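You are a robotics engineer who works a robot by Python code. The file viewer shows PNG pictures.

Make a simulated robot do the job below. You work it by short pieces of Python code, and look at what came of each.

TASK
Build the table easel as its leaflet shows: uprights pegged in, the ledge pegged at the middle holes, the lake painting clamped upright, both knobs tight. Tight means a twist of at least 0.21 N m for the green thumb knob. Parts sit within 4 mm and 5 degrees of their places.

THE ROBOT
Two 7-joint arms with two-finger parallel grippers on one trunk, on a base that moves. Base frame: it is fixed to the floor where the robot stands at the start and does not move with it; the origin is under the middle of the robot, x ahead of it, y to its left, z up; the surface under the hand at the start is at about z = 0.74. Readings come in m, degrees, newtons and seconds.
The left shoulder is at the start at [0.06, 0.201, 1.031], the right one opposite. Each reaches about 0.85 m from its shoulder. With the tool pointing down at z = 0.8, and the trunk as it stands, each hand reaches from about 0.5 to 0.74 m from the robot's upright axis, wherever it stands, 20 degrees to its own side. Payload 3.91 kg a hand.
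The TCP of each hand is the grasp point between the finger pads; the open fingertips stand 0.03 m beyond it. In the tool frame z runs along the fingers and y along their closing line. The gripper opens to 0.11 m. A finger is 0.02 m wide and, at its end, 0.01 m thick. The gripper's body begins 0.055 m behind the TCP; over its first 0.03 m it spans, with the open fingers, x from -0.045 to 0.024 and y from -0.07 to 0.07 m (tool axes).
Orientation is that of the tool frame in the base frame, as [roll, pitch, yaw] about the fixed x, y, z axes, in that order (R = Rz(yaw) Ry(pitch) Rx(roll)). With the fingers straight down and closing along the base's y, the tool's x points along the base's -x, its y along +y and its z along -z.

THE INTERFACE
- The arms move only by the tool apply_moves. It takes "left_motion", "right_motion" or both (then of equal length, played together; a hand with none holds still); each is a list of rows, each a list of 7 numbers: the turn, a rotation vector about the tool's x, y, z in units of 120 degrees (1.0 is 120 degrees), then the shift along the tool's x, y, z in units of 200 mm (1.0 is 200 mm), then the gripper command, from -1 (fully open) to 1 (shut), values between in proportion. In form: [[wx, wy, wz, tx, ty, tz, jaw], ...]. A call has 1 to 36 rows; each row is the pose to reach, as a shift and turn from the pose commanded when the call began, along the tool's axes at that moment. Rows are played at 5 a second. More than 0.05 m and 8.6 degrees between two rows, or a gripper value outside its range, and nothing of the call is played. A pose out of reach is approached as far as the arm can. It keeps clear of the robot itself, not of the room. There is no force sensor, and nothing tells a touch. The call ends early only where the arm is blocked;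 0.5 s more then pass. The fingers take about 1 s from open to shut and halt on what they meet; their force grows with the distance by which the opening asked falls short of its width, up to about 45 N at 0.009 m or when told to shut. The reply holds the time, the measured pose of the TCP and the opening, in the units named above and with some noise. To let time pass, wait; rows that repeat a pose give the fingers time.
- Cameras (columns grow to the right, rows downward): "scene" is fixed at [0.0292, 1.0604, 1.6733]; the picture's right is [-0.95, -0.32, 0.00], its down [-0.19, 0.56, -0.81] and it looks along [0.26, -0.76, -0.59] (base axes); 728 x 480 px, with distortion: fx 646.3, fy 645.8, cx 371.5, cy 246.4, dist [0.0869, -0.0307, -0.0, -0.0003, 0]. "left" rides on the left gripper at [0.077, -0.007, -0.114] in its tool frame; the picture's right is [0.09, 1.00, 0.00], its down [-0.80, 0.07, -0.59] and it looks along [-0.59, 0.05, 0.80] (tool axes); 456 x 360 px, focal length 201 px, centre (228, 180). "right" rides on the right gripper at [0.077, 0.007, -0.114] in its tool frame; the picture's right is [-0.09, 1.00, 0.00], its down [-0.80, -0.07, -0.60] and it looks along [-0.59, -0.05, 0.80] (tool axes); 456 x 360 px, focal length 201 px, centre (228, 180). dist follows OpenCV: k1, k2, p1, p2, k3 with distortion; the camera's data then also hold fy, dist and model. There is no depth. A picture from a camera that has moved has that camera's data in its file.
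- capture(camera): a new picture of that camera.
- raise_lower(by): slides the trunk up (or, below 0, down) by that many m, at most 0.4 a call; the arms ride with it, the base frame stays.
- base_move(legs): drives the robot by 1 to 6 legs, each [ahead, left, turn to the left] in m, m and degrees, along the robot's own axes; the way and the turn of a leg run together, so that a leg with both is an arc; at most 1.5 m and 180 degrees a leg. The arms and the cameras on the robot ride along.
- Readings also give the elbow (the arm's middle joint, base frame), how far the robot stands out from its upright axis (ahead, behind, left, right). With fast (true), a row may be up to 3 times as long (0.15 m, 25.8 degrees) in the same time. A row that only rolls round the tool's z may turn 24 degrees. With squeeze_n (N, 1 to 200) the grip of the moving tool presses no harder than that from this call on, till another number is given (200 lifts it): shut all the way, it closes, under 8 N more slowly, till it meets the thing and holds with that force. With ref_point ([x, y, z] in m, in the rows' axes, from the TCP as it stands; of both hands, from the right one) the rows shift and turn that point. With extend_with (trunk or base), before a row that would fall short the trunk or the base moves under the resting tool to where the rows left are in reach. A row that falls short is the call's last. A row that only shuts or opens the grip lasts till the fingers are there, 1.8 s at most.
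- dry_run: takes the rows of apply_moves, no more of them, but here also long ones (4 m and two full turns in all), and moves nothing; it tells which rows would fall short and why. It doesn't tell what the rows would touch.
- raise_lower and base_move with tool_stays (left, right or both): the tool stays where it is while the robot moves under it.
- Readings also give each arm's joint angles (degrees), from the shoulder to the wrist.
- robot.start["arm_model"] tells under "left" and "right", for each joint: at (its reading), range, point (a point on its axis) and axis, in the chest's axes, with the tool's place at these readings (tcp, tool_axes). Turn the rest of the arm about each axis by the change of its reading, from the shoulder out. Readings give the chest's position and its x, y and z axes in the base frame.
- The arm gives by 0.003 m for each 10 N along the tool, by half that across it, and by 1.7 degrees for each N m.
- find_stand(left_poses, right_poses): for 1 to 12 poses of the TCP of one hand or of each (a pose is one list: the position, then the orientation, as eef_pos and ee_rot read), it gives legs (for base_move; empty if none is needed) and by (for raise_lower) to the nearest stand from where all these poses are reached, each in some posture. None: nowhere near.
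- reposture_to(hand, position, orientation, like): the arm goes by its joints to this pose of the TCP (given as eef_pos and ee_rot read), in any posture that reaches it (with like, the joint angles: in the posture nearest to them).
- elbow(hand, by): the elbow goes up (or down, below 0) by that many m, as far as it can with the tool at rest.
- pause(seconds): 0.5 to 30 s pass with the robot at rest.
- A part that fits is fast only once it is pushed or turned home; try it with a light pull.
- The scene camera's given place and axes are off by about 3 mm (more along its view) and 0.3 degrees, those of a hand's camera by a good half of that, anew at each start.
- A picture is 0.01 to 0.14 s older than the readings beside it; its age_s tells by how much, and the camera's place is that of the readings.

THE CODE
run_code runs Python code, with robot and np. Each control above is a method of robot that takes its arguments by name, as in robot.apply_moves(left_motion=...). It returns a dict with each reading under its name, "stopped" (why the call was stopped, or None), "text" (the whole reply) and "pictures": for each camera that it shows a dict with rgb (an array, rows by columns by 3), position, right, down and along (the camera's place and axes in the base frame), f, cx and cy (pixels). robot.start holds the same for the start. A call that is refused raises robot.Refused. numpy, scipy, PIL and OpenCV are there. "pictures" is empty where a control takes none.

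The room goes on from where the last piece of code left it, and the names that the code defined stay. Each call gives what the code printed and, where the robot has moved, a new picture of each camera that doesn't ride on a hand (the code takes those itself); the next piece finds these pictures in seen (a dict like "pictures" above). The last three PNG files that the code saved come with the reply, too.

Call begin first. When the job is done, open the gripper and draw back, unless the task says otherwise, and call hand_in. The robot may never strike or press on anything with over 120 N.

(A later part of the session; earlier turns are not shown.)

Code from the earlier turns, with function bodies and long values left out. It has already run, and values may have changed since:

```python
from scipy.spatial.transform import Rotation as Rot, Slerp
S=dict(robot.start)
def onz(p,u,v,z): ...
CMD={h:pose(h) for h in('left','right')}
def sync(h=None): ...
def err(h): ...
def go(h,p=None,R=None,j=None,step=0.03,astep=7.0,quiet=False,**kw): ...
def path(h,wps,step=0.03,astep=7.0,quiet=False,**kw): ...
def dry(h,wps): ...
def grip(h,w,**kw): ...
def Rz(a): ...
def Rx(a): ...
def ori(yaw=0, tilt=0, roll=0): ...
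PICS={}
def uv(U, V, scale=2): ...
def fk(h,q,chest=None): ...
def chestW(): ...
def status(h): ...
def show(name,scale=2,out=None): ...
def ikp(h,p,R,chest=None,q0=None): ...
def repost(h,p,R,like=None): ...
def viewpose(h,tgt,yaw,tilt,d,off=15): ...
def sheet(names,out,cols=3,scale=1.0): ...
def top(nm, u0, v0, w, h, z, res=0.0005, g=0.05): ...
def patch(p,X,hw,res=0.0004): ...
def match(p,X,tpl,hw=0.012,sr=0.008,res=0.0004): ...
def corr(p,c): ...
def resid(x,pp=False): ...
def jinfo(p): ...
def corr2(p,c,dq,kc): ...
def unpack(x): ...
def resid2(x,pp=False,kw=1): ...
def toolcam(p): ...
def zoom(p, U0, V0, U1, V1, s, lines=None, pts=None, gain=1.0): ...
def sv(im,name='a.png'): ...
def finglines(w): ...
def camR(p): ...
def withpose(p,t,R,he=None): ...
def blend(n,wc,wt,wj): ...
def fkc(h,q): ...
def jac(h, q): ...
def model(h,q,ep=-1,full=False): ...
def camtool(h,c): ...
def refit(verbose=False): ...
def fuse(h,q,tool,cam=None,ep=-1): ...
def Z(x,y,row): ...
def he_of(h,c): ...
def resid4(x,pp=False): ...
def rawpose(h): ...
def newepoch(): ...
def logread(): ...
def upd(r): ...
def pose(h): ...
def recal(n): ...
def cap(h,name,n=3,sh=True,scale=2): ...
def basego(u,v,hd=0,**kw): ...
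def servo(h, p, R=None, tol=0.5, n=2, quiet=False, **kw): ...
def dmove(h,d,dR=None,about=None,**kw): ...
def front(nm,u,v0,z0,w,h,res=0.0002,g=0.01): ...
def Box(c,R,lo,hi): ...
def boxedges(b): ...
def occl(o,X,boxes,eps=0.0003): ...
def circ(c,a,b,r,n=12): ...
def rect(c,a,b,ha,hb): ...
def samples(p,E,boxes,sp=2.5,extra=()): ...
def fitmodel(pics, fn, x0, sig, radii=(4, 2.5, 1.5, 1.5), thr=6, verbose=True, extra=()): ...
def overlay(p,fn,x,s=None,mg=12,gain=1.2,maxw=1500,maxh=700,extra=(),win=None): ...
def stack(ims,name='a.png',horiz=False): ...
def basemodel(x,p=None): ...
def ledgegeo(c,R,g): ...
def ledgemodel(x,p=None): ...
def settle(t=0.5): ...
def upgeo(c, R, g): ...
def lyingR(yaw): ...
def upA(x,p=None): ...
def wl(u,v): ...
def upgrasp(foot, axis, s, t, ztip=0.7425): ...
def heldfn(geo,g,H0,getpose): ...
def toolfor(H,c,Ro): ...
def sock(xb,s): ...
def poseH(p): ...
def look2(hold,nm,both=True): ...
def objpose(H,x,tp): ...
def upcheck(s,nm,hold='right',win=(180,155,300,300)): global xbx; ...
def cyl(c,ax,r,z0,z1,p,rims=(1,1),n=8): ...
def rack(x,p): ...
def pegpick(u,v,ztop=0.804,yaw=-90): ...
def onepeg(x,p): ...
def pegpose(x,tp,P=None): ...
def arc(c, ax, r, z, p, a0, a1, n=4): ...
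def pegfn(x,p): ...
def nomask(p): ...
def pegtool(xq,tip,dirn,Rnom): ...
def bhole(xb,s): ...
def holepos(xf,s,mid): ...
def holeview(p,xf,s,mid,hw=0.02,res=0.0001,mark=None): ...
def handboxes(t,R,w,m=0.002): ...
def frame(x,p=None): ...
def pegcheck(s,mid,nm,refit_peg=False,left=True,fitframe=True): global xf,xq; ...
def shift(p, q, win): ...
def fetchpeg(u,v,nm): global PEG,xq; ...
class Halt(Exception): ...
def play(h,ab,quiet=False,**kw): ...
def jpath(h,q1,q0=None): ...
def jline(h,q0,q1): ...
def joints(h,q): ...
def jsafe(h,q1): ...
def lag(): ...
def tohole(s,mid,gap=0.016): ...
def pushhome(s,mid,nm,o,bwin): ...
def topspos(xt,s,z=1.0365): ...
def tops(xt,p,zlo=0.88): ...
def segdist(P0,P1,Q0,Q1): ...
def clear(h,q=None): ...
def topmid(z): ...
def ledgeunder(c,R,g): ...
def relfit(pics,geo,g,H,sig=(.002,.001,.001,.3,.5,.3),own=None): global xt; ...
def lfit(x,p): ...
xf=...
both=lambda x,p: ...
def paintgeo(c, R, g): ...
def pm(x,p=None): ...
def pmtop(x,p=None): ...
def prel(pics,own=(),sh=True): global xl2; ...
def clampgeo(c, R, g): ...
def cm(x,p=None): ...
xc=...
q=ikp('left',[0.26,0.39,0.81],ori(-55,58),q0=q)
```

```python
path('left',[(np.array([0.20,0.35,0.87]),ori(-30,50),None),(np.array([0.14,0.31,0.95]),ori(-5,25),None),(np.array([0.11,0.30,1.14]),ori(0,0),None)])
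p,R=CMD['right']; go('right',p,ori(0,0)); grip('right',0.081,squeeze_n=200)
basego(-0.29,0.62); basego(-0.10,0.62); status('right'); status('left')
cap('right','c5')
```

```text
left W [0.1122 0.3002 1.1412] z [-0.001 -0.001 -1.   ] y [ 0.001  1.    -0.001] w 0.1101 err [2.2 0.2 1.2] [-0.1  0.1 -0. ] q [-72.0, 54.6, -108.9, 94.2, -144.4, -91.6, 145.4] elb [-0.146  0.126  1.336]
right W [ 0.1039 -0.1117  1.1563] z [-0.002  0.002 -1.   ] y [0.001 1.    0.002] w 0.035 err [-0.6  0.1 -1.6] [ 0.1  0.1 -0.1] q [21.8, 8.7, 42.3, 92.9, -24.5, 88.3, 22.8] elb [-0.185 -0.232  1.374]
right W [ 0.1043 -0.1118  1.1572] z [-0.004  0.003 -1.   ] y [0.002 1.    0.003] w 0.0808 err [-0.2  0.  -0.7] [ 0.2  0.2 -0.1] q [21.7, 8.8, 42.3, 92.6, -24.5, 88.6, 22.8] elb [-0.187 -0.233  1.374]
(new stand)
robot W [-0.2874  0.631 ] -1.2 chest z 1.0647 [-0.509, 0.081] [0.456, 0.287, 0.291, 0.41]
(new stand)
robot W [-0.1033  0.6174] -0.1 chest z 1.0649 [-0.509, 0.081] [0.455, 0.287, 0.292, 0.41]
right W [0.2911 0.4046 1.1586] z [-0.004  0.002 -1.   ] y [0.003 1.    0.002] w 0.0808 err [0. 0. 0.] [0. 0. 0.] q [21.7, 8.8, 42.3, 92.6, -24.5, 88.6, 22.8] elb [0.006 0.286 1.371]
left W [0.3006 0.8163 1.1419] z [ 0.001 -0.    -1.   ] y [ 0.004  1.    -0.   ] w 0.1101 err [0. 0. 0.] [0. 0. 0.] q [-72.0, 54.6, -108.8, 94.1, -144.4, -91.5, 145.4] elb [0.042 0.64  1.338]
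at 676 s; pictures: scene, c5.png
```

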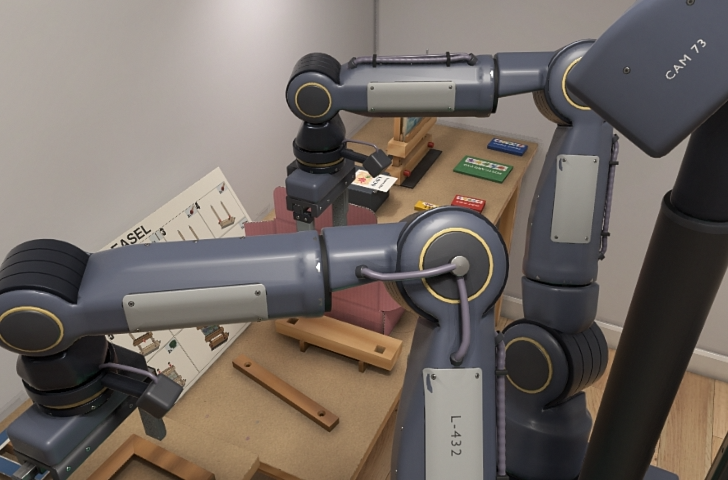

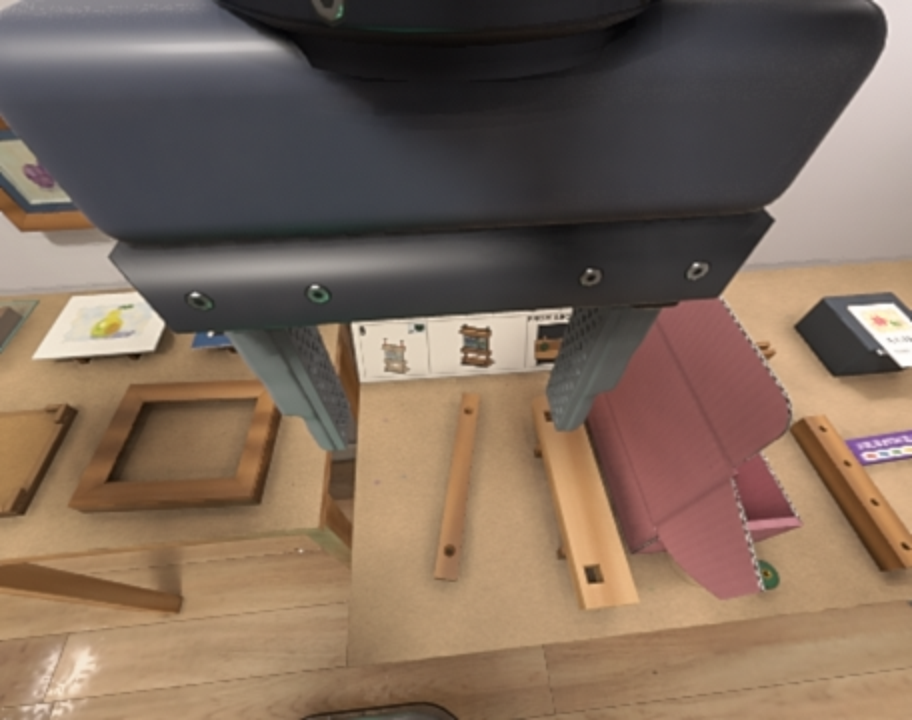

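```python
def lidclear(h='right',q=None):
    p,R,pts,_=fk(h,q if q is not None else S[h+'_joint angles'],chestW())
    P=pts[3]+(pts[5]-pts[3])*np.linspace(0,1,40)[:,None]; out=[]
    for lo,hi in(([0.30,0.175,0.74],[0.53,0.192,1.06]),([0.23,0.188,0.83],[0.61,0.193,0.985])):
        out.append(np.linalg.norm(P-np.clip(P,lo,hi),axis=1).min().round(3))
    return out
q=ikp('right',[0.365,0.32,0.98],ori(0,0)); q=ikp('right',[0.365,0.255,0.80],ori(0,0),q0=q); print(lidclear(q=q))
go('right',np.array([0.34,0.35,1.0]),ori(0,0)); settle(); cap('right','c6',sh=False); print(lidclear())
go('right',np.array([0.365,0.29,0.90]),ori(0,0),step=0.02); settle(); cap('right','c7'); print(lidclear())
xc[7]=0.028
xc2=fitmodel(['c5','c6','c7'],cm,xc,[.005,.005,.003,2,0,0,0,0,0,0],radii=(5,3,2,1.2)); print(xc,xc2,sep='\n')
stack([overlay(n,cm,xc2,maxw=500,maxh=900) for n in('c5','c6','c7')],'a.png',True)
```

```text
right err 0.0 q [ 31.  29.  33.  96. -39.  65.  17.] elbow [0.094 0.238 1.316] wrist [0.365 0.32  1.185]
right err 0.0 q [ 38.  48.  22.  94. -53.  45.  16.] elbow [0.152 0.194 1.225] wrist [0.365 0.255 1.005]
[np.float64(0.046), np.float64(0.065)]
right W [0.3413 0.3477 0.9984] z [-0.006  0.004 -1.   ] y [0.004 1.    0.004] w 0.0808 err [ 1.3 -2.3 -1.6] [ 0.2  0.3 -0.2] q [27.5, 23.4, 32.4, 100.7, -35.8, 65.4, 19.9] elb [0.072 0.251 1.335]
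[np.float64(0.214), np.float64(0.27)]
right W [0.3658 0.2878 0.8985] z [-0.004  0.005 -1.   ] y [0.003 1.    0.005] w 0.0808 err [ 0.8 -2.2 -1.5] [ 0.3  0.2 -0.2] q [33.7, 35.8, 26.7, 97.0, -44.0, 54.9, 15.5] elb [0.119 0.221 1.285]
[np.float64(0.107), np.float64(0.154)]
fit n/med [(137, 0.24), (161, 0.18), (115, 0.23)]
[  0.3655   0.2583   0.7964 -89.7636   0.1251   0.0174   0.0396   0.028    0.095    0.0088]
[  0.3651   0.2578   0.7962 -89.8718   0.1251   0.0174   0.0396   0.028    0.095    0.0088]
at 680 s; pictures: scene, c7.png, a.png
```

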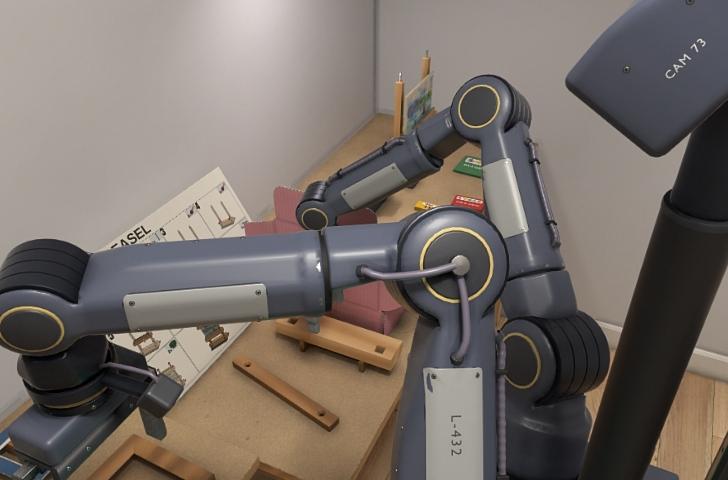

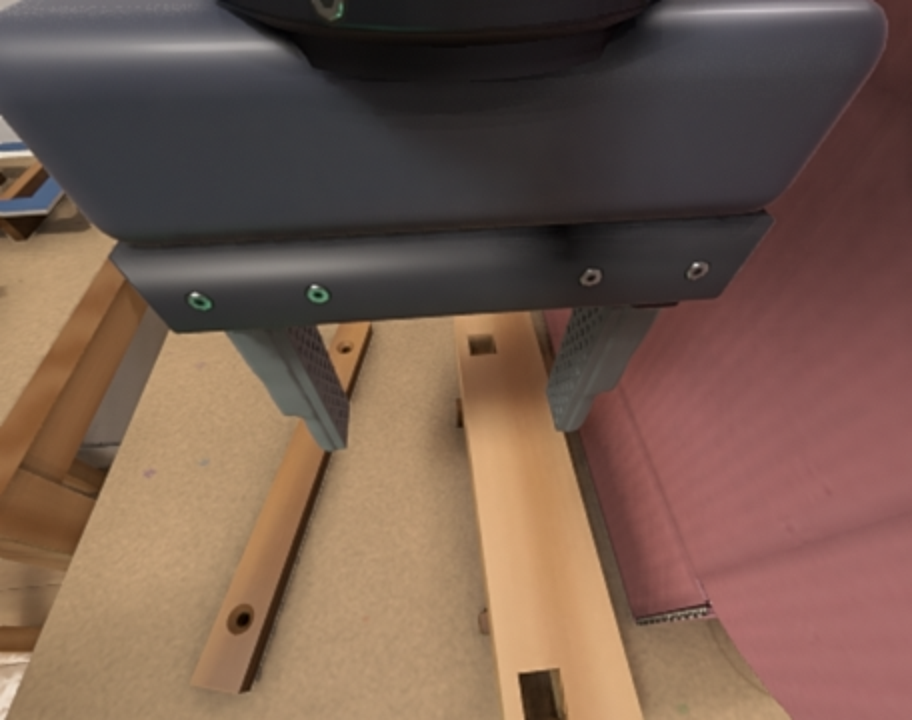

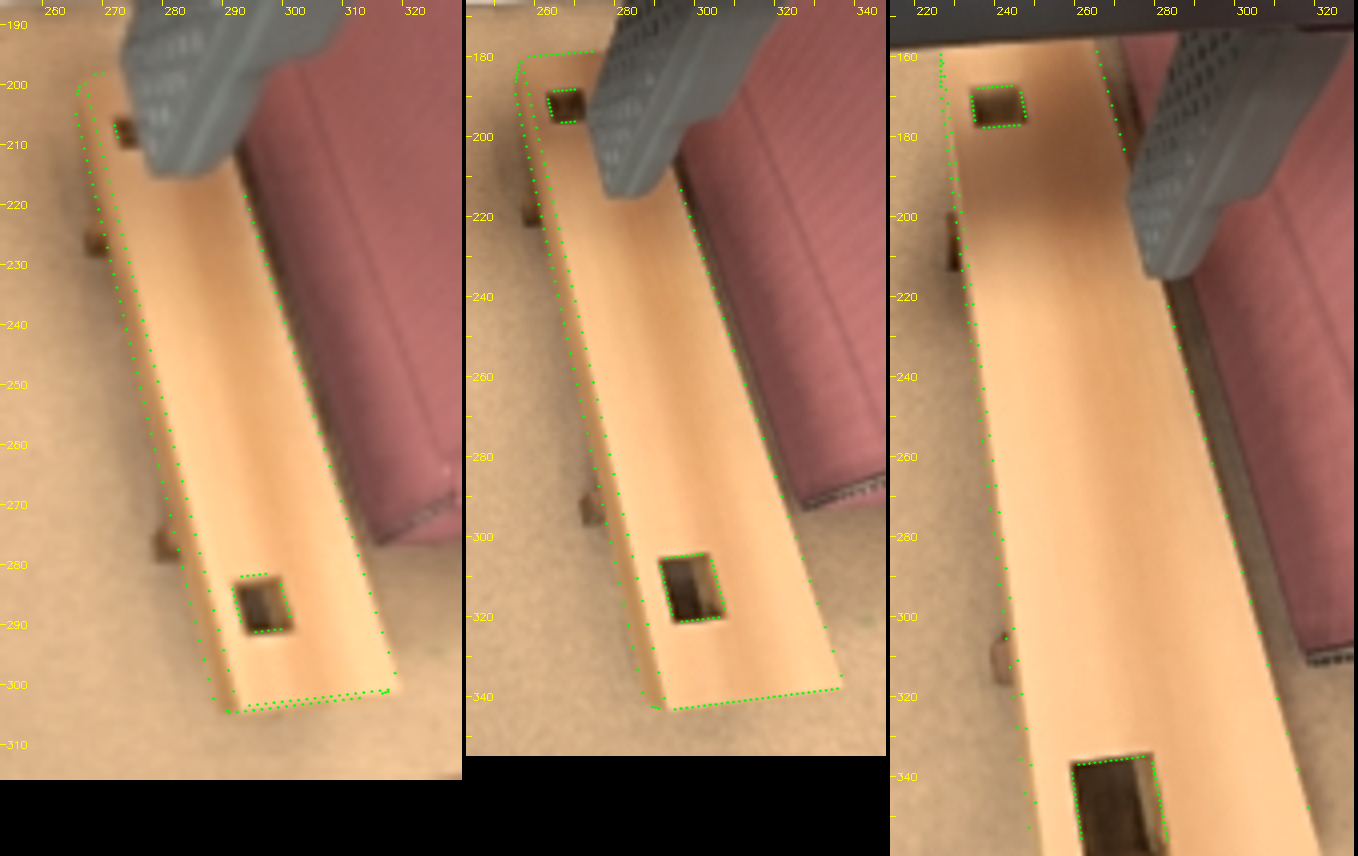

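```python
upd(robot.elbow(hand='right',by=0.06)); sync('right'); status('right'); print(lidclear())
q=ikp('right',[0.365,0.255,0.80],ori(0,0)); print(lidclear(q=q))
```

```text
right W [0.3664 0.2879 0.8987] z [-0.003  0.003 -1.   ] y [0.004 1.    0.003] w 0.0808 err [0. 0. 0.] [0. 0. 0.] q [-5.5, 36.0, -27.8, 97.0, -4.5, 44.5, -13.8] elb [0.154 0.341 1.327]
[np.float64(0.107), np.float64(0.154)]
right err 0.0 q [  7.  48. -23.  94.  -2.  33. -20.] elbow [0.206 0.313 1.267] wrist [0.365 0.255 1.005]
[np.float64(0.063), np.float64(0.065)]
at 682 s; pictures: scene
```

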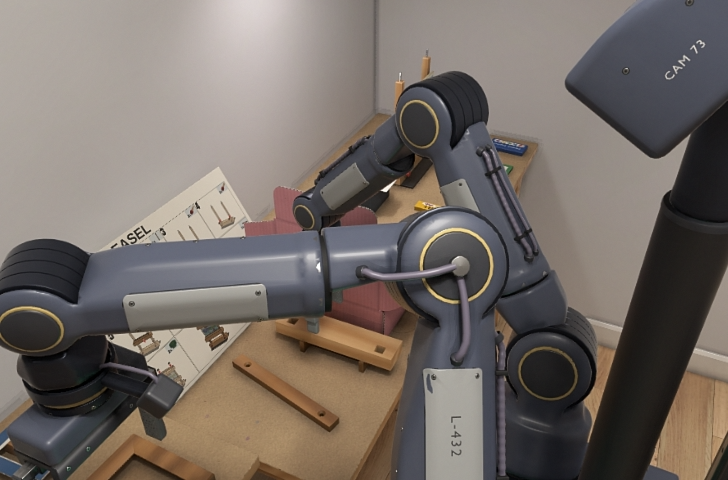

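```python
Rg=Rx(-2)@ori(0.13,0); print(Rg[:,2])
go('right',np.array([0.3651,0.27,0.85]),Rg,step=0.015)
servo('right',[0.3651,0.2548,0.835],Rg,step=0.008); print(lidclear())
settle(); cap('right','c8'); print(err('right'))
```

```text
[ 0.     -0.0349 -0.9994]
right W [0.365  0.2709 0.8499] z [ 0.004 -0.038 -0.999] y [-0.004  0.999 -0.038] w 0.0808 err [-0.1  0.9 -0.1] [-0.2 -0.2  0.1] q [-1.6, 41.8, -27.4, 97.4, -5.1, 36.7, -15.0] elb [0.179 0.338 1.304]
right W [0.365  0.2542 0.8357] z [ 0.002 -0.037 -0.999] y [-0.004  0.999 -0.037] w 0.0808 err [ 0.1  0.9 -0.3] [-0.4 -0.4  0.3] q [1.9, 43.4, -26.4, 95.9, -4.8, 35.7, -17.3] elb [0.188 0.327 1.293]
[np.float64(0.071), np.float64(0.09)]
(array([ 0.6987,  1.7081, -0.2223]), array([-0.3919, -0.4497,  0.405 ]))
at 686 s; pictures: scene, c8.png
```

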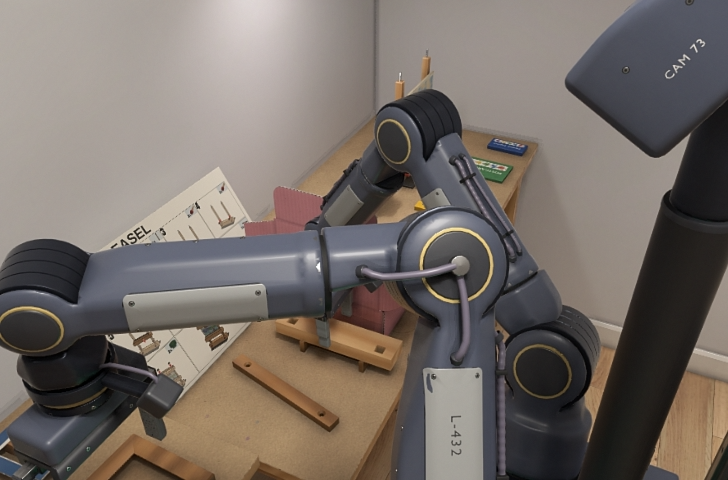

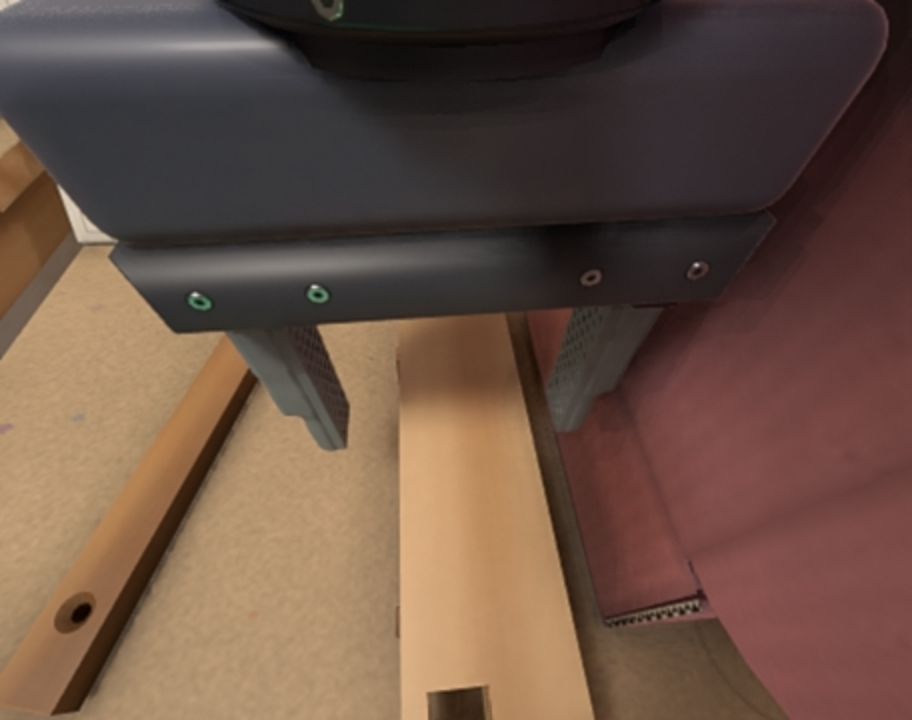

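```python
xc3=fitmodel(['c8'],cm,xc2,[.001,.003,0,1,0,0,0,0,0,0],radii=(3,2,1.2)); print(xc3)
t,R=pose('right'); tip=t+R[:,2]*0.03-R[:,1]*0.0404; gap=(xc3[1]-0.0396)-tip[1]; print('inner tip gap',gap)
dmove('right',[0,gap-0.0035,-0.006],step=0.004)
for i in range(4):
    dmove('right',[0,0,-0.007],step=0.004); print(lidclear())
    if err('right')[0][2]>2: print('resist'); break
settle(); cap('right','c9')
```

```text
fit n/med [(68, 0.26)]
[  0.366    0.2587   0.7962 -89.5973   0.1251   0.0174   0.0396   0.028    0.095    0.0088]
inner tip gap 0.005642011716250228
right W [0.3652 0.257  0.8296] z [ 0.002 -0.036 -0.999] y [-0.004  0.999 -0.036] w 0.0808 err [ 0.2  1.6 -0.4] [-0.4 -0.4  0.3] q [1.9, 44.2, -26.3, 96.0, -4.7, 34.9, -17.0] elb [0.189 0.323 1.29 ]
right W [0.366  0.2565 0.8229] z [ 0.003 -0.037 -0.999] y [-0.003  0.999 -0.037] w 0.0808 err [ 1.   1.1 -0. ] [-0.4 -0.5  0.3] q [2.5, 45.2, -26.0, 95.7, -4.5, 34.0, -17.1] elb [0.195 0.325 1.285]
[np.float64(0.073), np.float64(0.084)]
right W [0.366  0.256  0.8157] z [ 0.003 -0.036 -0.999] y [-0.004  0.999 -0.036] w 0.0808 err [ 1.   0.6 -0.3] [-0.3 -0.5  0.3] q [3.1, 46.1, -25.7, 95.5, -4.4, 33.2, -17.3] elb [0.201 0.323 1.281]
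[np.float64(0.073), np.float64(0.081)]
right W [0.3661 0.2553 0.8083] z [ 0.001 -0.036 -0.999] y [-0.003  0.999 -0.036] w 0.0808 err [ 1.1 -0.1 -0.7] [-0.3 -0.4  0.3] q [3.7, 47.1, -25.4, 95.2, -4.2, 32.5, -17.4] elb [0.204 0.32  1.275]
[np.float64(0.072), np.float64(0.077)]
right W [0.3656 0.2563 0.801 ] z [ 0.003 -0.036 -0.999] y [-0.004  0.999 -0.036] w 0.0808 err [ 0.7  0.8 -1. ] [-0.3 -0.5  0.3] q [4.1, 48.0, -25.2, 95.2, -4.1, 31.5, -17.4] elb [0.206 0.323 1.27 ]
[np.float64(0.073), np.float64(0.075)]
at 690 s; pictures: scene, c9.png
```

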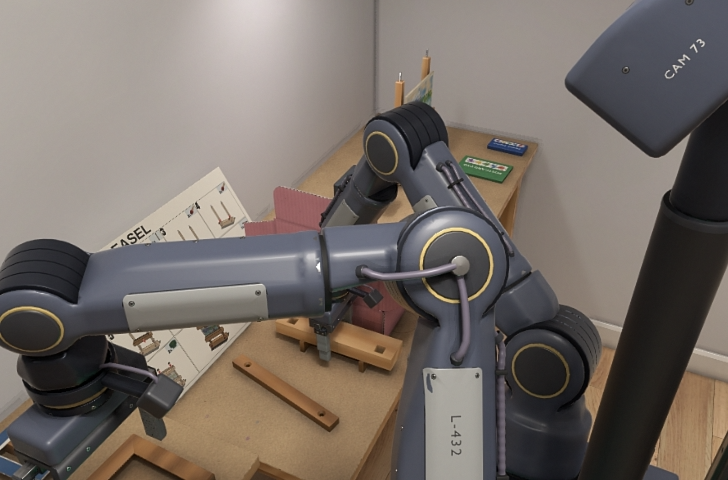

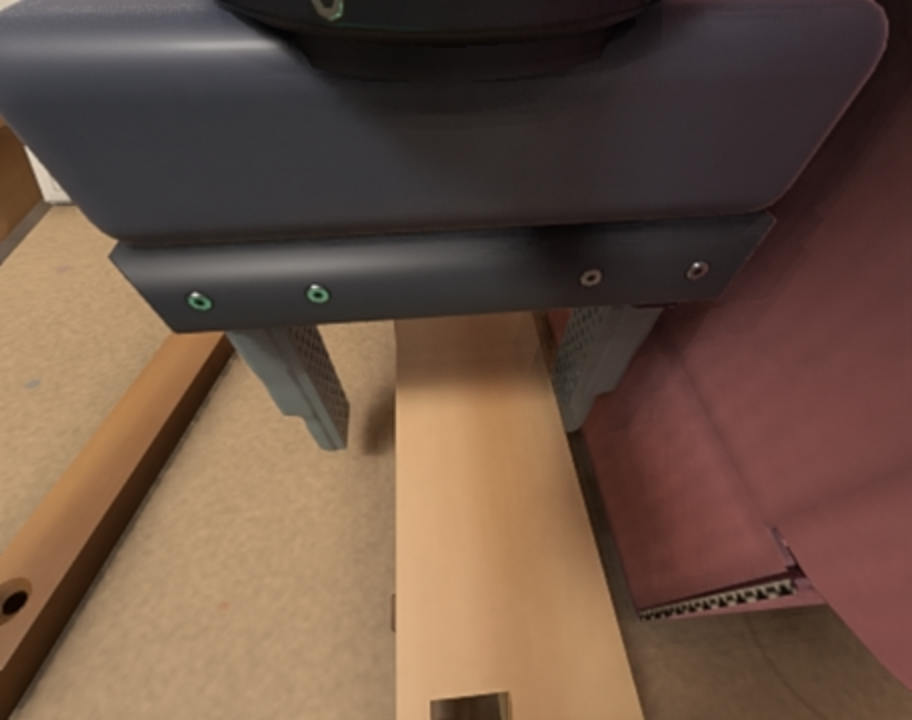

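```python
for w in(0.074,0.068,0.062): grip('right',w,quiet=True)
grip('right',0.0,squeeze_n=200); settle(); status('right')
a=look2('right','c10',both=False); show('c10o')
```

```text
right W [0.3664 0.256  0.8017] z [-0.006 -0.029 -1.   ] y [-0.004  1.    -0.029] w 0.0561 err [ 1.4  0.6 -0.3] [ 0.1 -0.   0.3] q [4.4, 48.0, -24.9, 94.7, -4.0, 32.5, -17.7] elb [0.205 0.321 1.267]
right W [0.3664 0.2561 0.8017] z [-0.006 -0.029 -1.   ] y [-0.004  1.    -0.029] w 0.0561 err [ 1.4  0.7 -0.3] [ 0.1 -0.   0.3] q [4.4, 48.0, -24.9, 94.7, -4.0, 32.5, -17.7] elb [0.205 0.321 1.267]
at 695 s; pictures: scene, c10o.png
```

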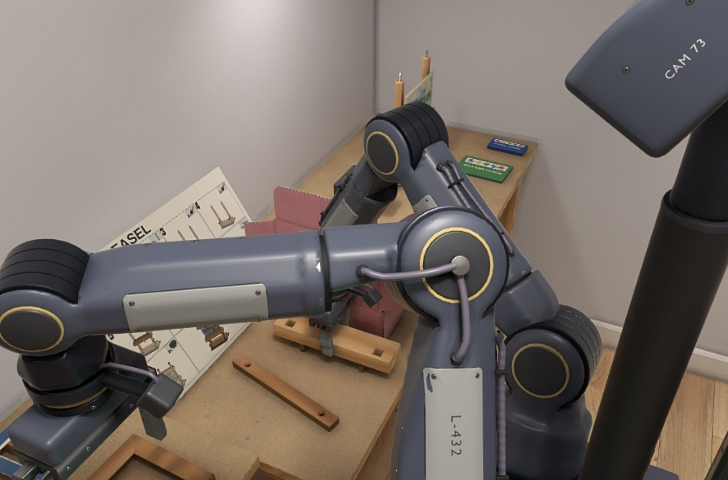

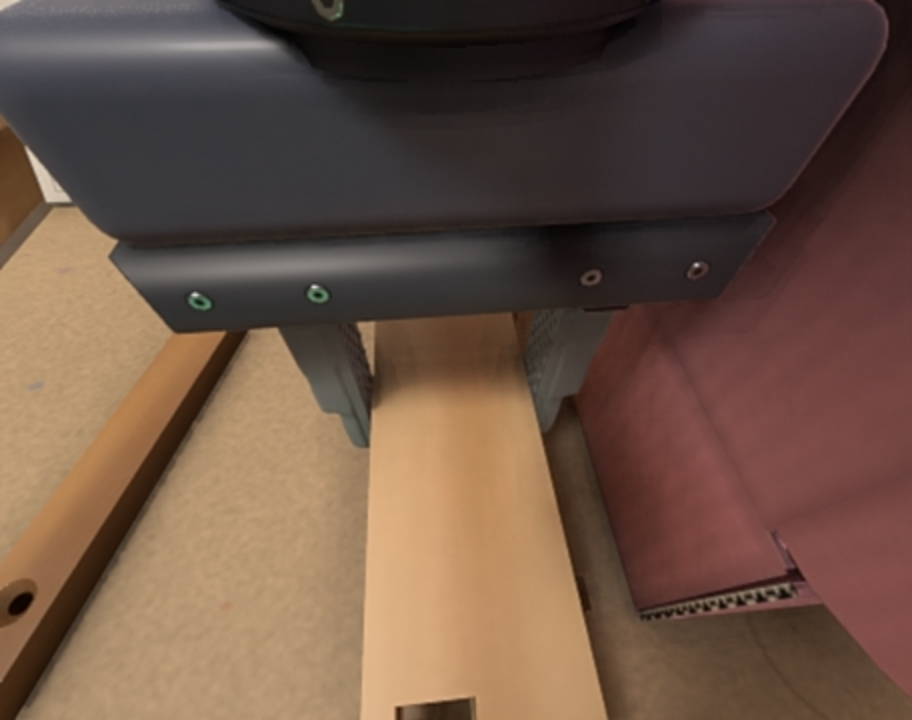

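```python
t,R=pose('right')
h=R.T@(np.array([0.3655,t[1],0.7970])-t); h[1]=0.0111
HELD=(h,np.array([[0,-1,0],[-1,0,0],[0,0,-1.]]).T); print(HELD, np.linalg.det(HELD[1]), R@HELD[1])
dmove('right',[0,0.001,0.015],step=0.005); dmove('right',[0,0.004,0.03],step=0.01); print(lidclear())
cap('right','c11',sh=False)
path('right',[(np.array([0.36,0.31,0.90]),ori(0,0),None),(np.array([0.33,0.38,1.03]),ori(0,0),None),(np.array([0.32,0.40,1.16]),ori(0,0),None)],step=0.025)
settle(); a=look2('right','c12',both=False); show('c12o')
```

```text
(array([0.0008, 0.0111, 0.0047]), array([[ 0., -1.,  0.],
       [-1.,  0.,  0.],
       [ 0.,  0., -1.]])) 1.0 [[ 0.0039  1.      0.0059]
 [-0.9996  0.0037  0.0285]
 [ 0.0285 -0.006   0.9996]]
right W [0.3646 0.2573 0.8162] z [-0.006 -0.03  -1.   ] y [-0.003  1.    -0.03 ] w 0.0554 err [-0.4  0.8 -0.8] [-0.  -0.   0.3] q [3.2, 46.0, -25.5, 95.5, -4.4, 33.9, -17.3] elb [0.196 0.322 1.278]
right W [0.3652 0.2613 0.8468] z [-0.005 -0.03  -1.   ] y [-0.002  1.    -0.03 ] w 0.0554 err [ 0.2  0.9 -0.2] [ 0.  -0.1  0.2] q [-0.5, 42.5, -28.0, 96.2, -3.3, 37.4, -17.6] elb [0.185 0.331 1.299]
[np.float64(0.077), np.float64(0.102)]
right W [0.3205 0.4008 1.1603] z [ 0.001 -0.005 -1.   ] y [-0.002  1.    -0.005] w 0.0554 err [0.5 0.8 0.3] [-0.3 -0.1  0.1] q [-37.5, 12.1, -28.3, 87.2, -14.4, 85.5, 10.7] elb [0.009 0.346 1.391]
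at 702 s; pictures: scene, c12o.png
```

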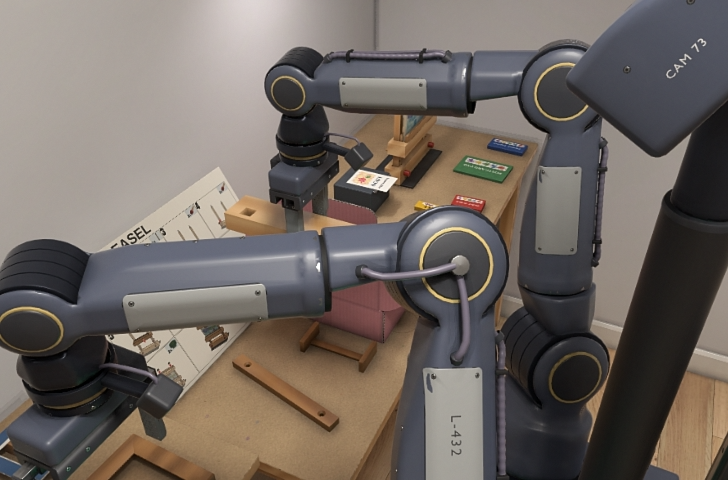

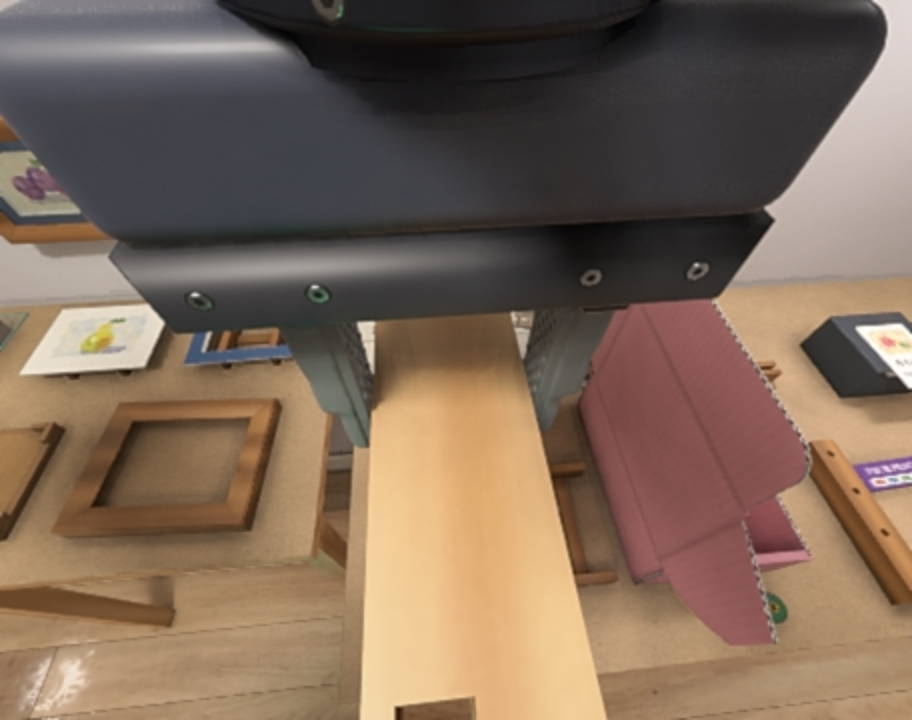

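```python
try: repost('left',[0.31,0.82,1.17],ori(-20,10),like=[-50,15,-55,92,0,78,-20])
except robot.Refused as e: print(e)
go('right',np.array([0.30,0.40,1.17]),ori(-89.5,0),step=0.02,astep=5)
basego(-0.10,-0.205); status('left'); status('right')
```

```text
left W [0.31   0.8196 1.1697] z [ 0.163 -0.062 -0.985] y [ 0.345  0.938 -0.002] w 0.1101 err [0. 0. 0.] [0. 0. 0.] q [-66.3, 5.7, -54.3, 94.5, -13.7, 76.5, -6.7] elb [-0.03   0.904  1.39 ]
right W [0.2987 0.4022 1.1692] z [ 0.    -0.002 -1.   ] y [1.    0.008 0.   ] w 0.0554 err [-1.3  2.2 -0.8] [-0.1 -0.  -0. ] q [-50.1, 9.3, -40.1, 89.8, -13.8, 86.7, 100.7] elb [-0.011  0.342  1.389]
(new stand)
robot W [-0.1074 -0.2245] -0.9 chest z 1.064 [-0.509, 0.081] [0.459, 0.287, 0.351, 0.341]
left W [ 0.3094 -0.0325  1.1698] z [ 0.161 -0.063 -0.985] y [ 0.355  0.935 -0.002] w 0.1101 err [0. 0. 0.] [0. 0. 0.] q [-66.2, 5.9, -54.3, 94.4, -13.6, 76.5, -6.7] elb [-0.029  0.06   1.391]
right W [ 0.2931 -0.4493  1.169 ] z [-0.     0.001 -1.   ] y [ 1.    -0.004 -0.   ] w 0.0554 err [0. 0. 0.] [0. 0. 0.] q [-50.0, 9.4, -40.1, 89.7, -13.7, 86.7, 100.6] elb [-0.016 -0.506  1.394]
at 717 s; pictures: scene
```

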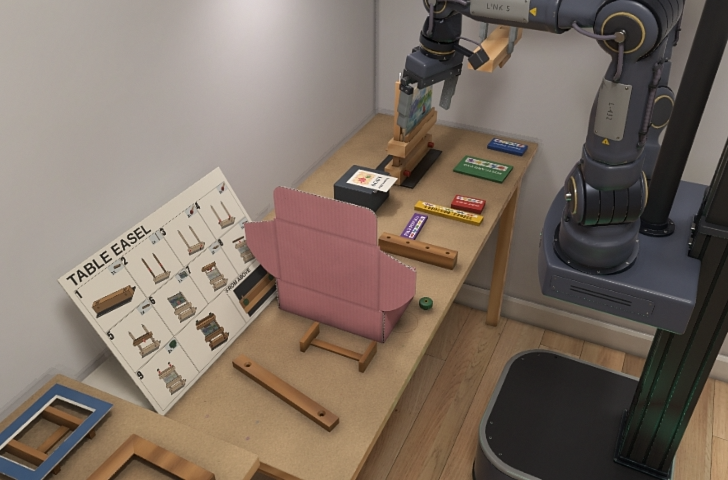

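```python
basego(0.04,-0.207); status('right')
CG=np.array([0.1251,0.0174,0.0396,0.028,0.095,0.0088])
Rc=Rz(180+xf[2])
pt,Rt=toolfor(HELD,topmid(1.0355)+[0,0,0.028+0.06],Rc); print(pt,Rt)
q=ikp('right',pt,Rt); q=ikp('right',pt-[0,0,0.09],Rt,q0=q)
dry('right',[(pt+[0,0,0.02],Rt,None),(pt-[0,0,0.09],Rt,None)])
```

```text
(new stand)
robot W [ 0.0403 -0.21  ] -1.1 chest z 1.065 [-0.509, 0.081] [0.46, 0.287, 0.352, 0.339]
right W [ 0.4408 -0.4306  1.1689] z [-0.001 -0.    -1.   ] y [ 1.    -0.003 -0.001] w 0.0554 err [0. 0. 0.] [0. 0. 0.] q [-50.0, 9.4, -40.1, 89.7, -13.7, 86.7, 100.5] elb [ 0.131 -0.488  1.392]
[ 0.5164 -0.5182  1.1282] [[-0.0079  1.      0.    ]
 [ 1.      0.0079  0.    ]
 [ 0.      0.     -1.    ]]
right err 0.0 q [-27.  23. -40.  77.  -5.  82.  79.] elbow [ 0.213 -0.463  1.379] wrist [ 0.516 -0.518  1.333]
right err 0.0 q [-23.  27. -39.  88.  -3.  66.  78.] elbow [ 0.237 -0.459  1.369] wrist [ 0.516 -0.518  1.243]
every row is in reach
at 719 s; pictures: scene
```

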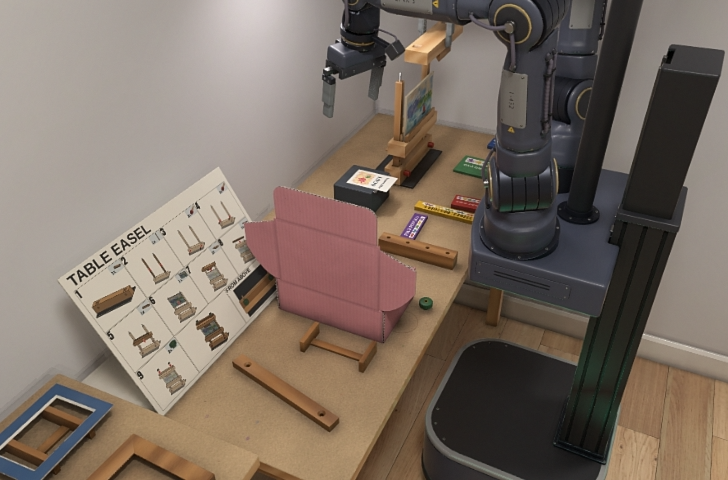

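```python
go('right',pt+[0,0,0.035],Rt,step=0.02); servo('right',pt,Rt,step=0.015)
path('left',[(np.array([0.46,-0.14,1.12]),ori(-55,35),None),(np.array([0.47,-0.25,1.06]),ori(-75,58),None),(np.array([0.42,-0.35,1.04]),ori(-53,66),None)]); settle()
a1,b1=look2('right','k1'); show('k1x')
path('left',[(np.array([0.44,-0.30,1.04]),ori(-70,66),None),(np.array([0.505,-0.29,1.04]),ori(-89,66),None)]); settle()
a2,b2=look2('right','k2'); show('k2x'); show('k2o')
```

```text
right W [ 0.5164 -0.5176  1.1628] z [-0.002  0.002 -1.   ] y [ 1.     0.005 -0.002] w 0.0554 err [-0.   0.6 -0.4] [ 0.1  0.1 -0.2] q [-30.2, 22.3, -42.7, 71.8, -4.7, 87.9, 78.9] elb [ 0.207 -0.46   1.381]
right W [ 0.5165 -0.518   1.1279] z [ 0.009 -0.003 -1.   ] y [1.    0.014 0.009] w 0.0554 err [-1.   1.1 -1.2] [ 0.  -0.3  0.1] q [-29.6, 22.4, -42.5, 77.9, -4.9, 80.9, 78.6] elb [ 0.209 -0.462  1.381]
left W [ 0.4215 -0.3511  1.0381] z [ 0.548 -0.73  -0.409] y [0.801 0.599 0.003] w 0.1101 err [ 1.5 -1.1 -1.9] [ 0.2 -0.1 -0.2] q [-75.1, 39.0, -37.0, 128.1, 157.5, 36.0, -159.3] elb [ 0.157 -0.112  1.382]
left W [ 0.5065 -0.2927  1.0393] z [ 0.015 -0.913 -0.407] y [ 1.     0.017 -0.001] w 0.1101 err [ 1.5 -2.7 -0.7] [ 0.   0.1 -0. ] q [-39.3, 43.7, -34.1, 101.3, 84.2, 65.8, -130.6] elb [ 0.284 -0.065  1.344]
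at 729 s; pictures: scene, k1x.png, k2x.png, k2o.png
```

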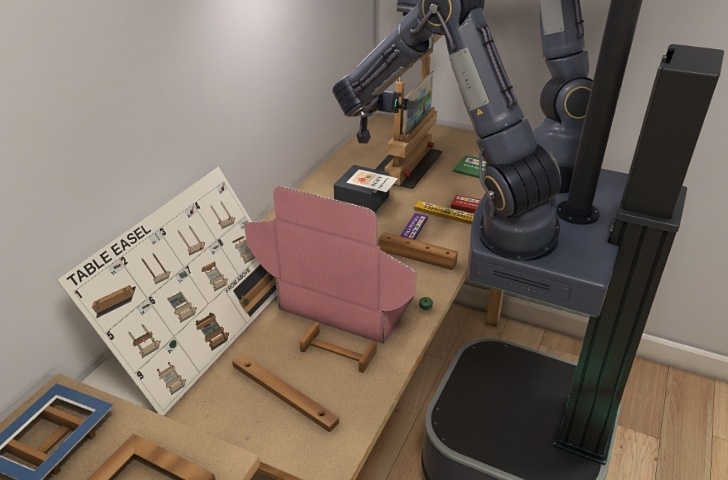

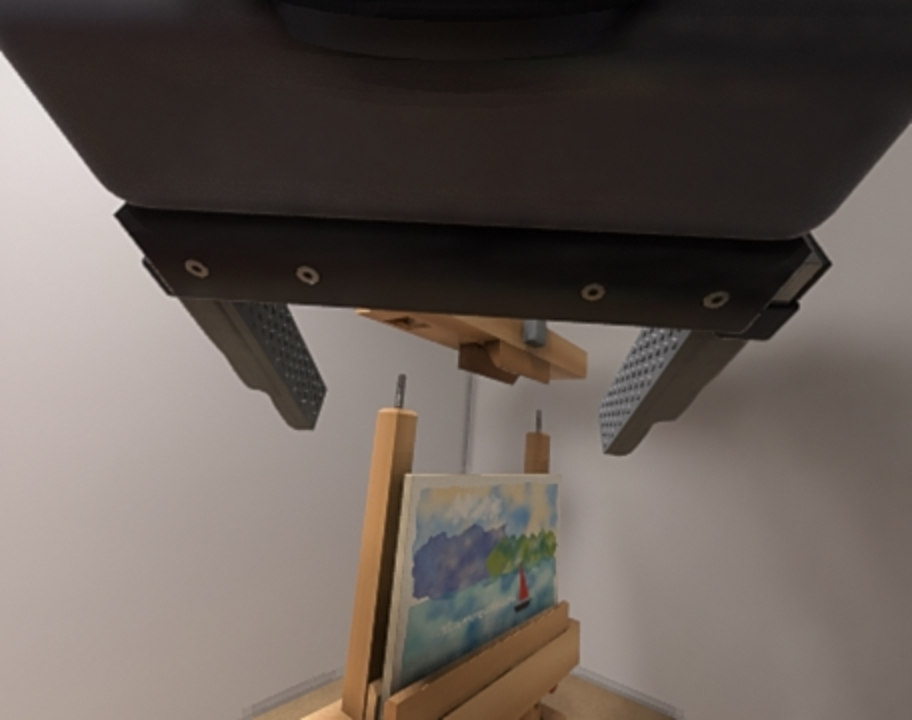

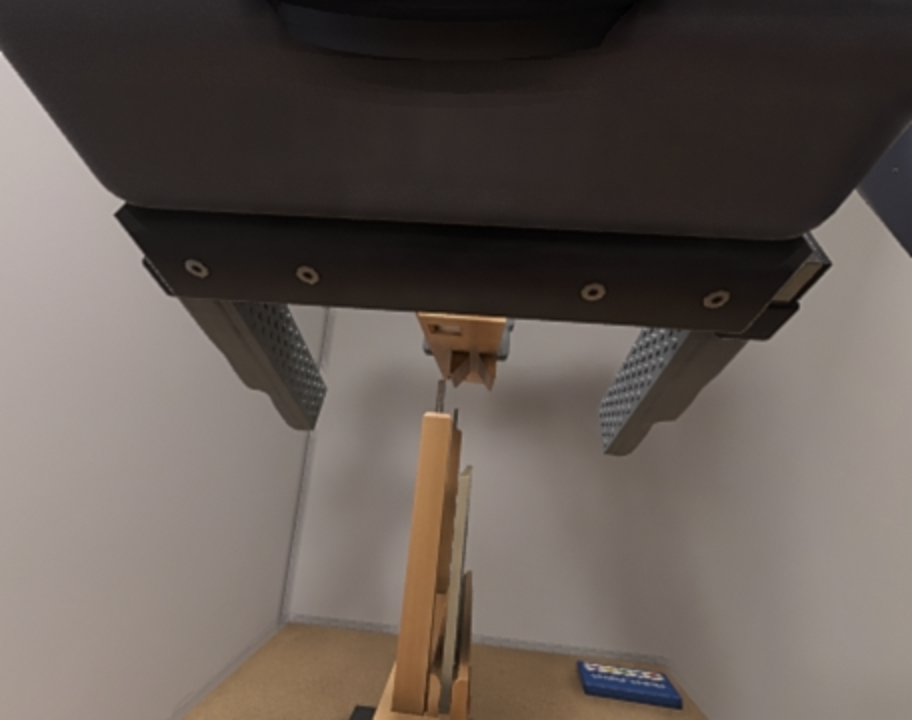

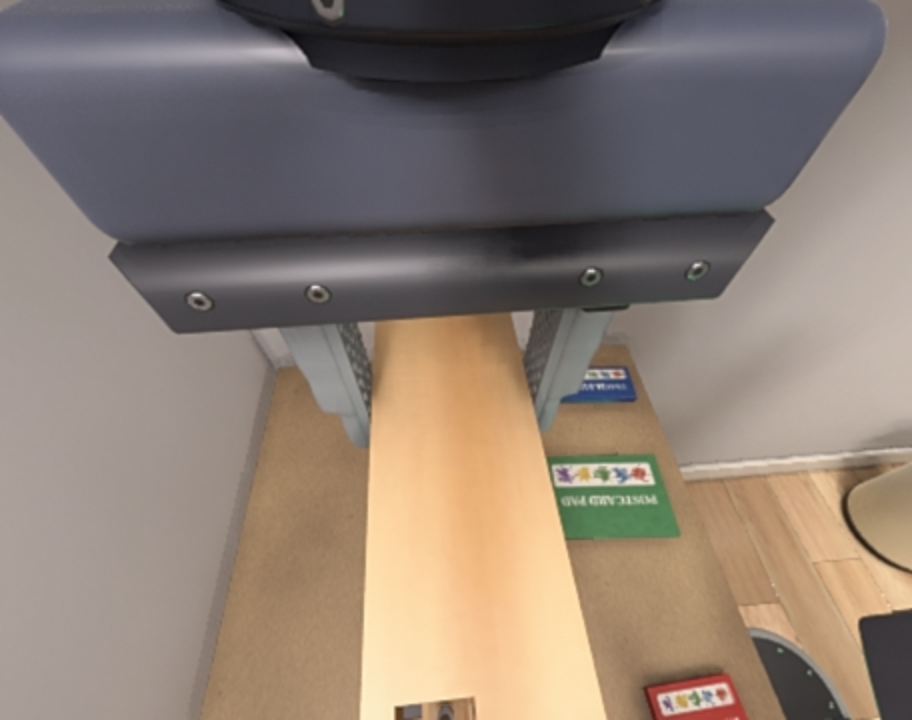

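```python
HELD=(HELD[0]+[0,0,0.028],HELD[1])
def clampunder(c,R,g):
    E,B=clampgeo(c+R[:,2]*g[3],R,g)
    for s in(1,-1): E+=rect(c+R[:,1]*s*g[4],R[:,0],R[:,1],0.0115,0.0115)
    B=B+[Box(c,R,[0.005,-0.05,-0.022],[0.036,0.05,0])]
    return E,B
xt=np.array([-0.001,0,-0.001,0,1.0355,0.024,0.0028])
x,offs=relfit([b1,b2],clampunder,CG,HELD,own=[a2])
sv(zoom(b2,200,150,265,250,10,gain=1.3),'b.png')
```

```text
fit n/med [(157, 0.24), (146, 0.22)]
fit n/med [(90, 0.13), (52, 0.28), (49, 0.25)]
xt [-0.0032 -0.0013 -0.0031 -0.0021  1.0358] slip [-0.001   0.0003  0.001  -1.1101 -0.3325 -0.0604]
1 hole-top mm [ 0.9 -0.2 58.4]
-1 hole-top mm [ 2.2  0.7 60. ]
tilt deg [-0.45 -1.59  0.39]
at 729 s; pictures: a.png, b.png
```

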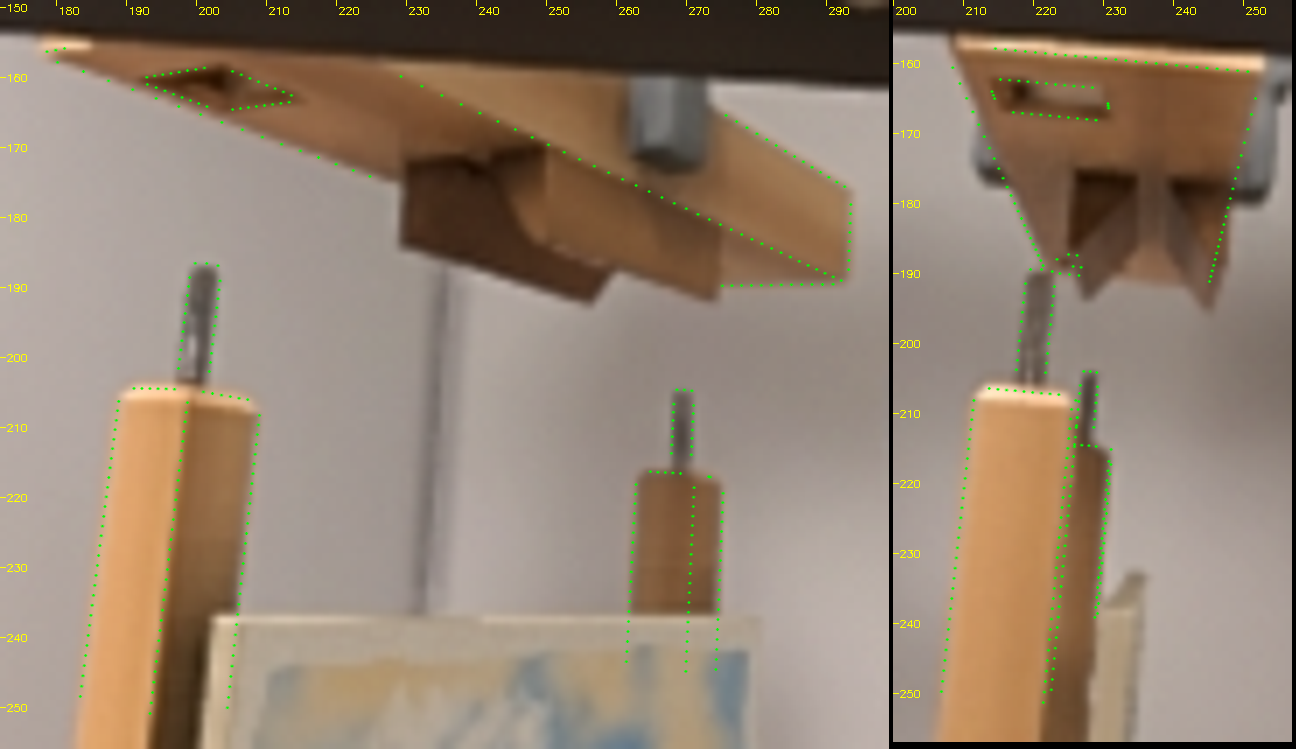

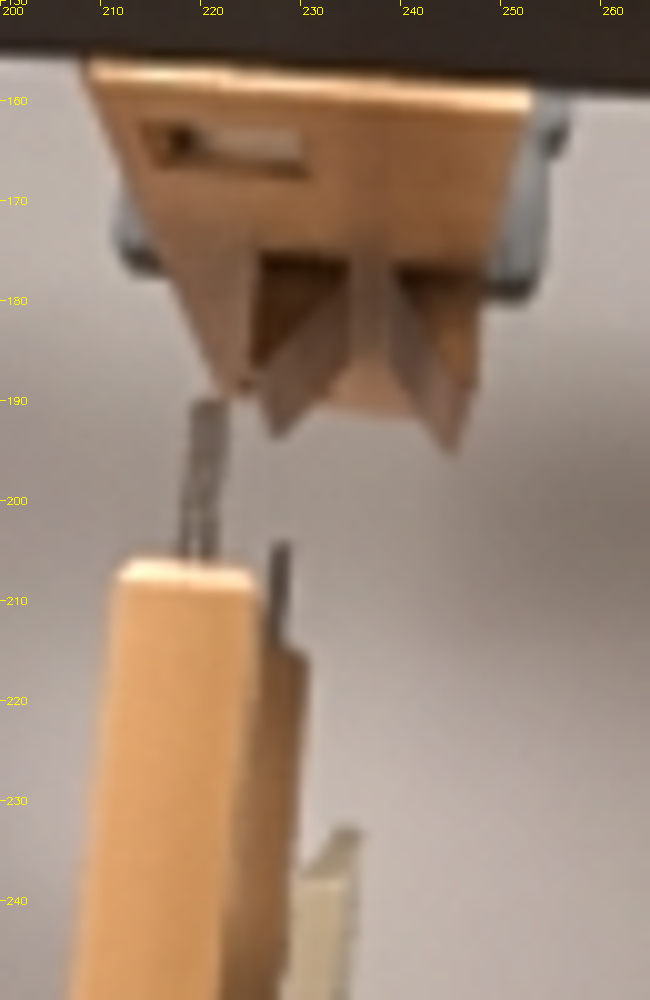

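```python
c,Ro=objpose(HELD,x,pose('right'))
dmove('right',[-0.0012,0,-0.02],dR=Rot.from_rotvec(np.radians([0.3,0.8,-0.3])).as_matrix(),about=c,step=0.01)
dmove('right',[0,0,-0.027],step=0.008); settle()
a2,b2=look2('right','k3')
path('left',[(np.array([0.44,-0.30,1.04]),ori(-70,66),None),(np.array([0.42,-0.35,1.04]),ori(-53,66),None)]); settle()
a1,b1=look2('right','k4')
x,offs=relfit([b1,b2],clampunder,CG,HELD,own=[a1])
```

```text
right W [ 0.5175 -0.5198  1.1088] z [-0.009  0.001 -1.   ] y [ 1.     0.005 -0.009] w 0.0554 err [ 0.7 -0.6 -0.5] [-0.  -0.  -0.2] q [-28.2, 23.8, -42.3, 79.5, -4.0, 78.9, 78.3] elb [ 0.218 -0.459  1.376]
right W [ 0.5153 -0.5199  1.082 ] z [-0.009  0.002 -1.   ] y [ 1.     0.004 -0.009] w 0.0554 err [-1.6 -0.6 -0.3] [ 0.  -0.  -0.2] q [-27.2, 24.5, -42.1, 83.4, -3.6, 74.2, 78.0] elb [ 0.221 -0.458  1.374]
left W [ 0.418  -0.3515  1.0386] z [ 0.547 -0.73  -0.41 ] y [0.801 0.598 0.004] w 0.1101 err [-2.  -1.5 -1.4] [ 0.3 -0.1 -0.3] q [-77.6, 39.8, -39.8, 128.5, 156.0, 36.7, -156.5] elb [ 0.152 -0.121  1.382]
fit n/med [(133, 0.22), (123, 0.18)]
fit n/med [(144, 0.2), (74, 0.28), (46, 0.22)]
xt [-0.0033 -0.0015 -0.0029 -0.003   1.0353] slip [-0.001   0.0005  0.0014 -0.9213 -0.2443 -0.4282]
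1 hole-top mm [ 0.8 -1.6 11.7]
-1 hole-top mm [ 1.4 -0.1 12.2]
tilt deg [-0.16 -0.45  0.28]
at 733 s; pictures: scene, a.png
```

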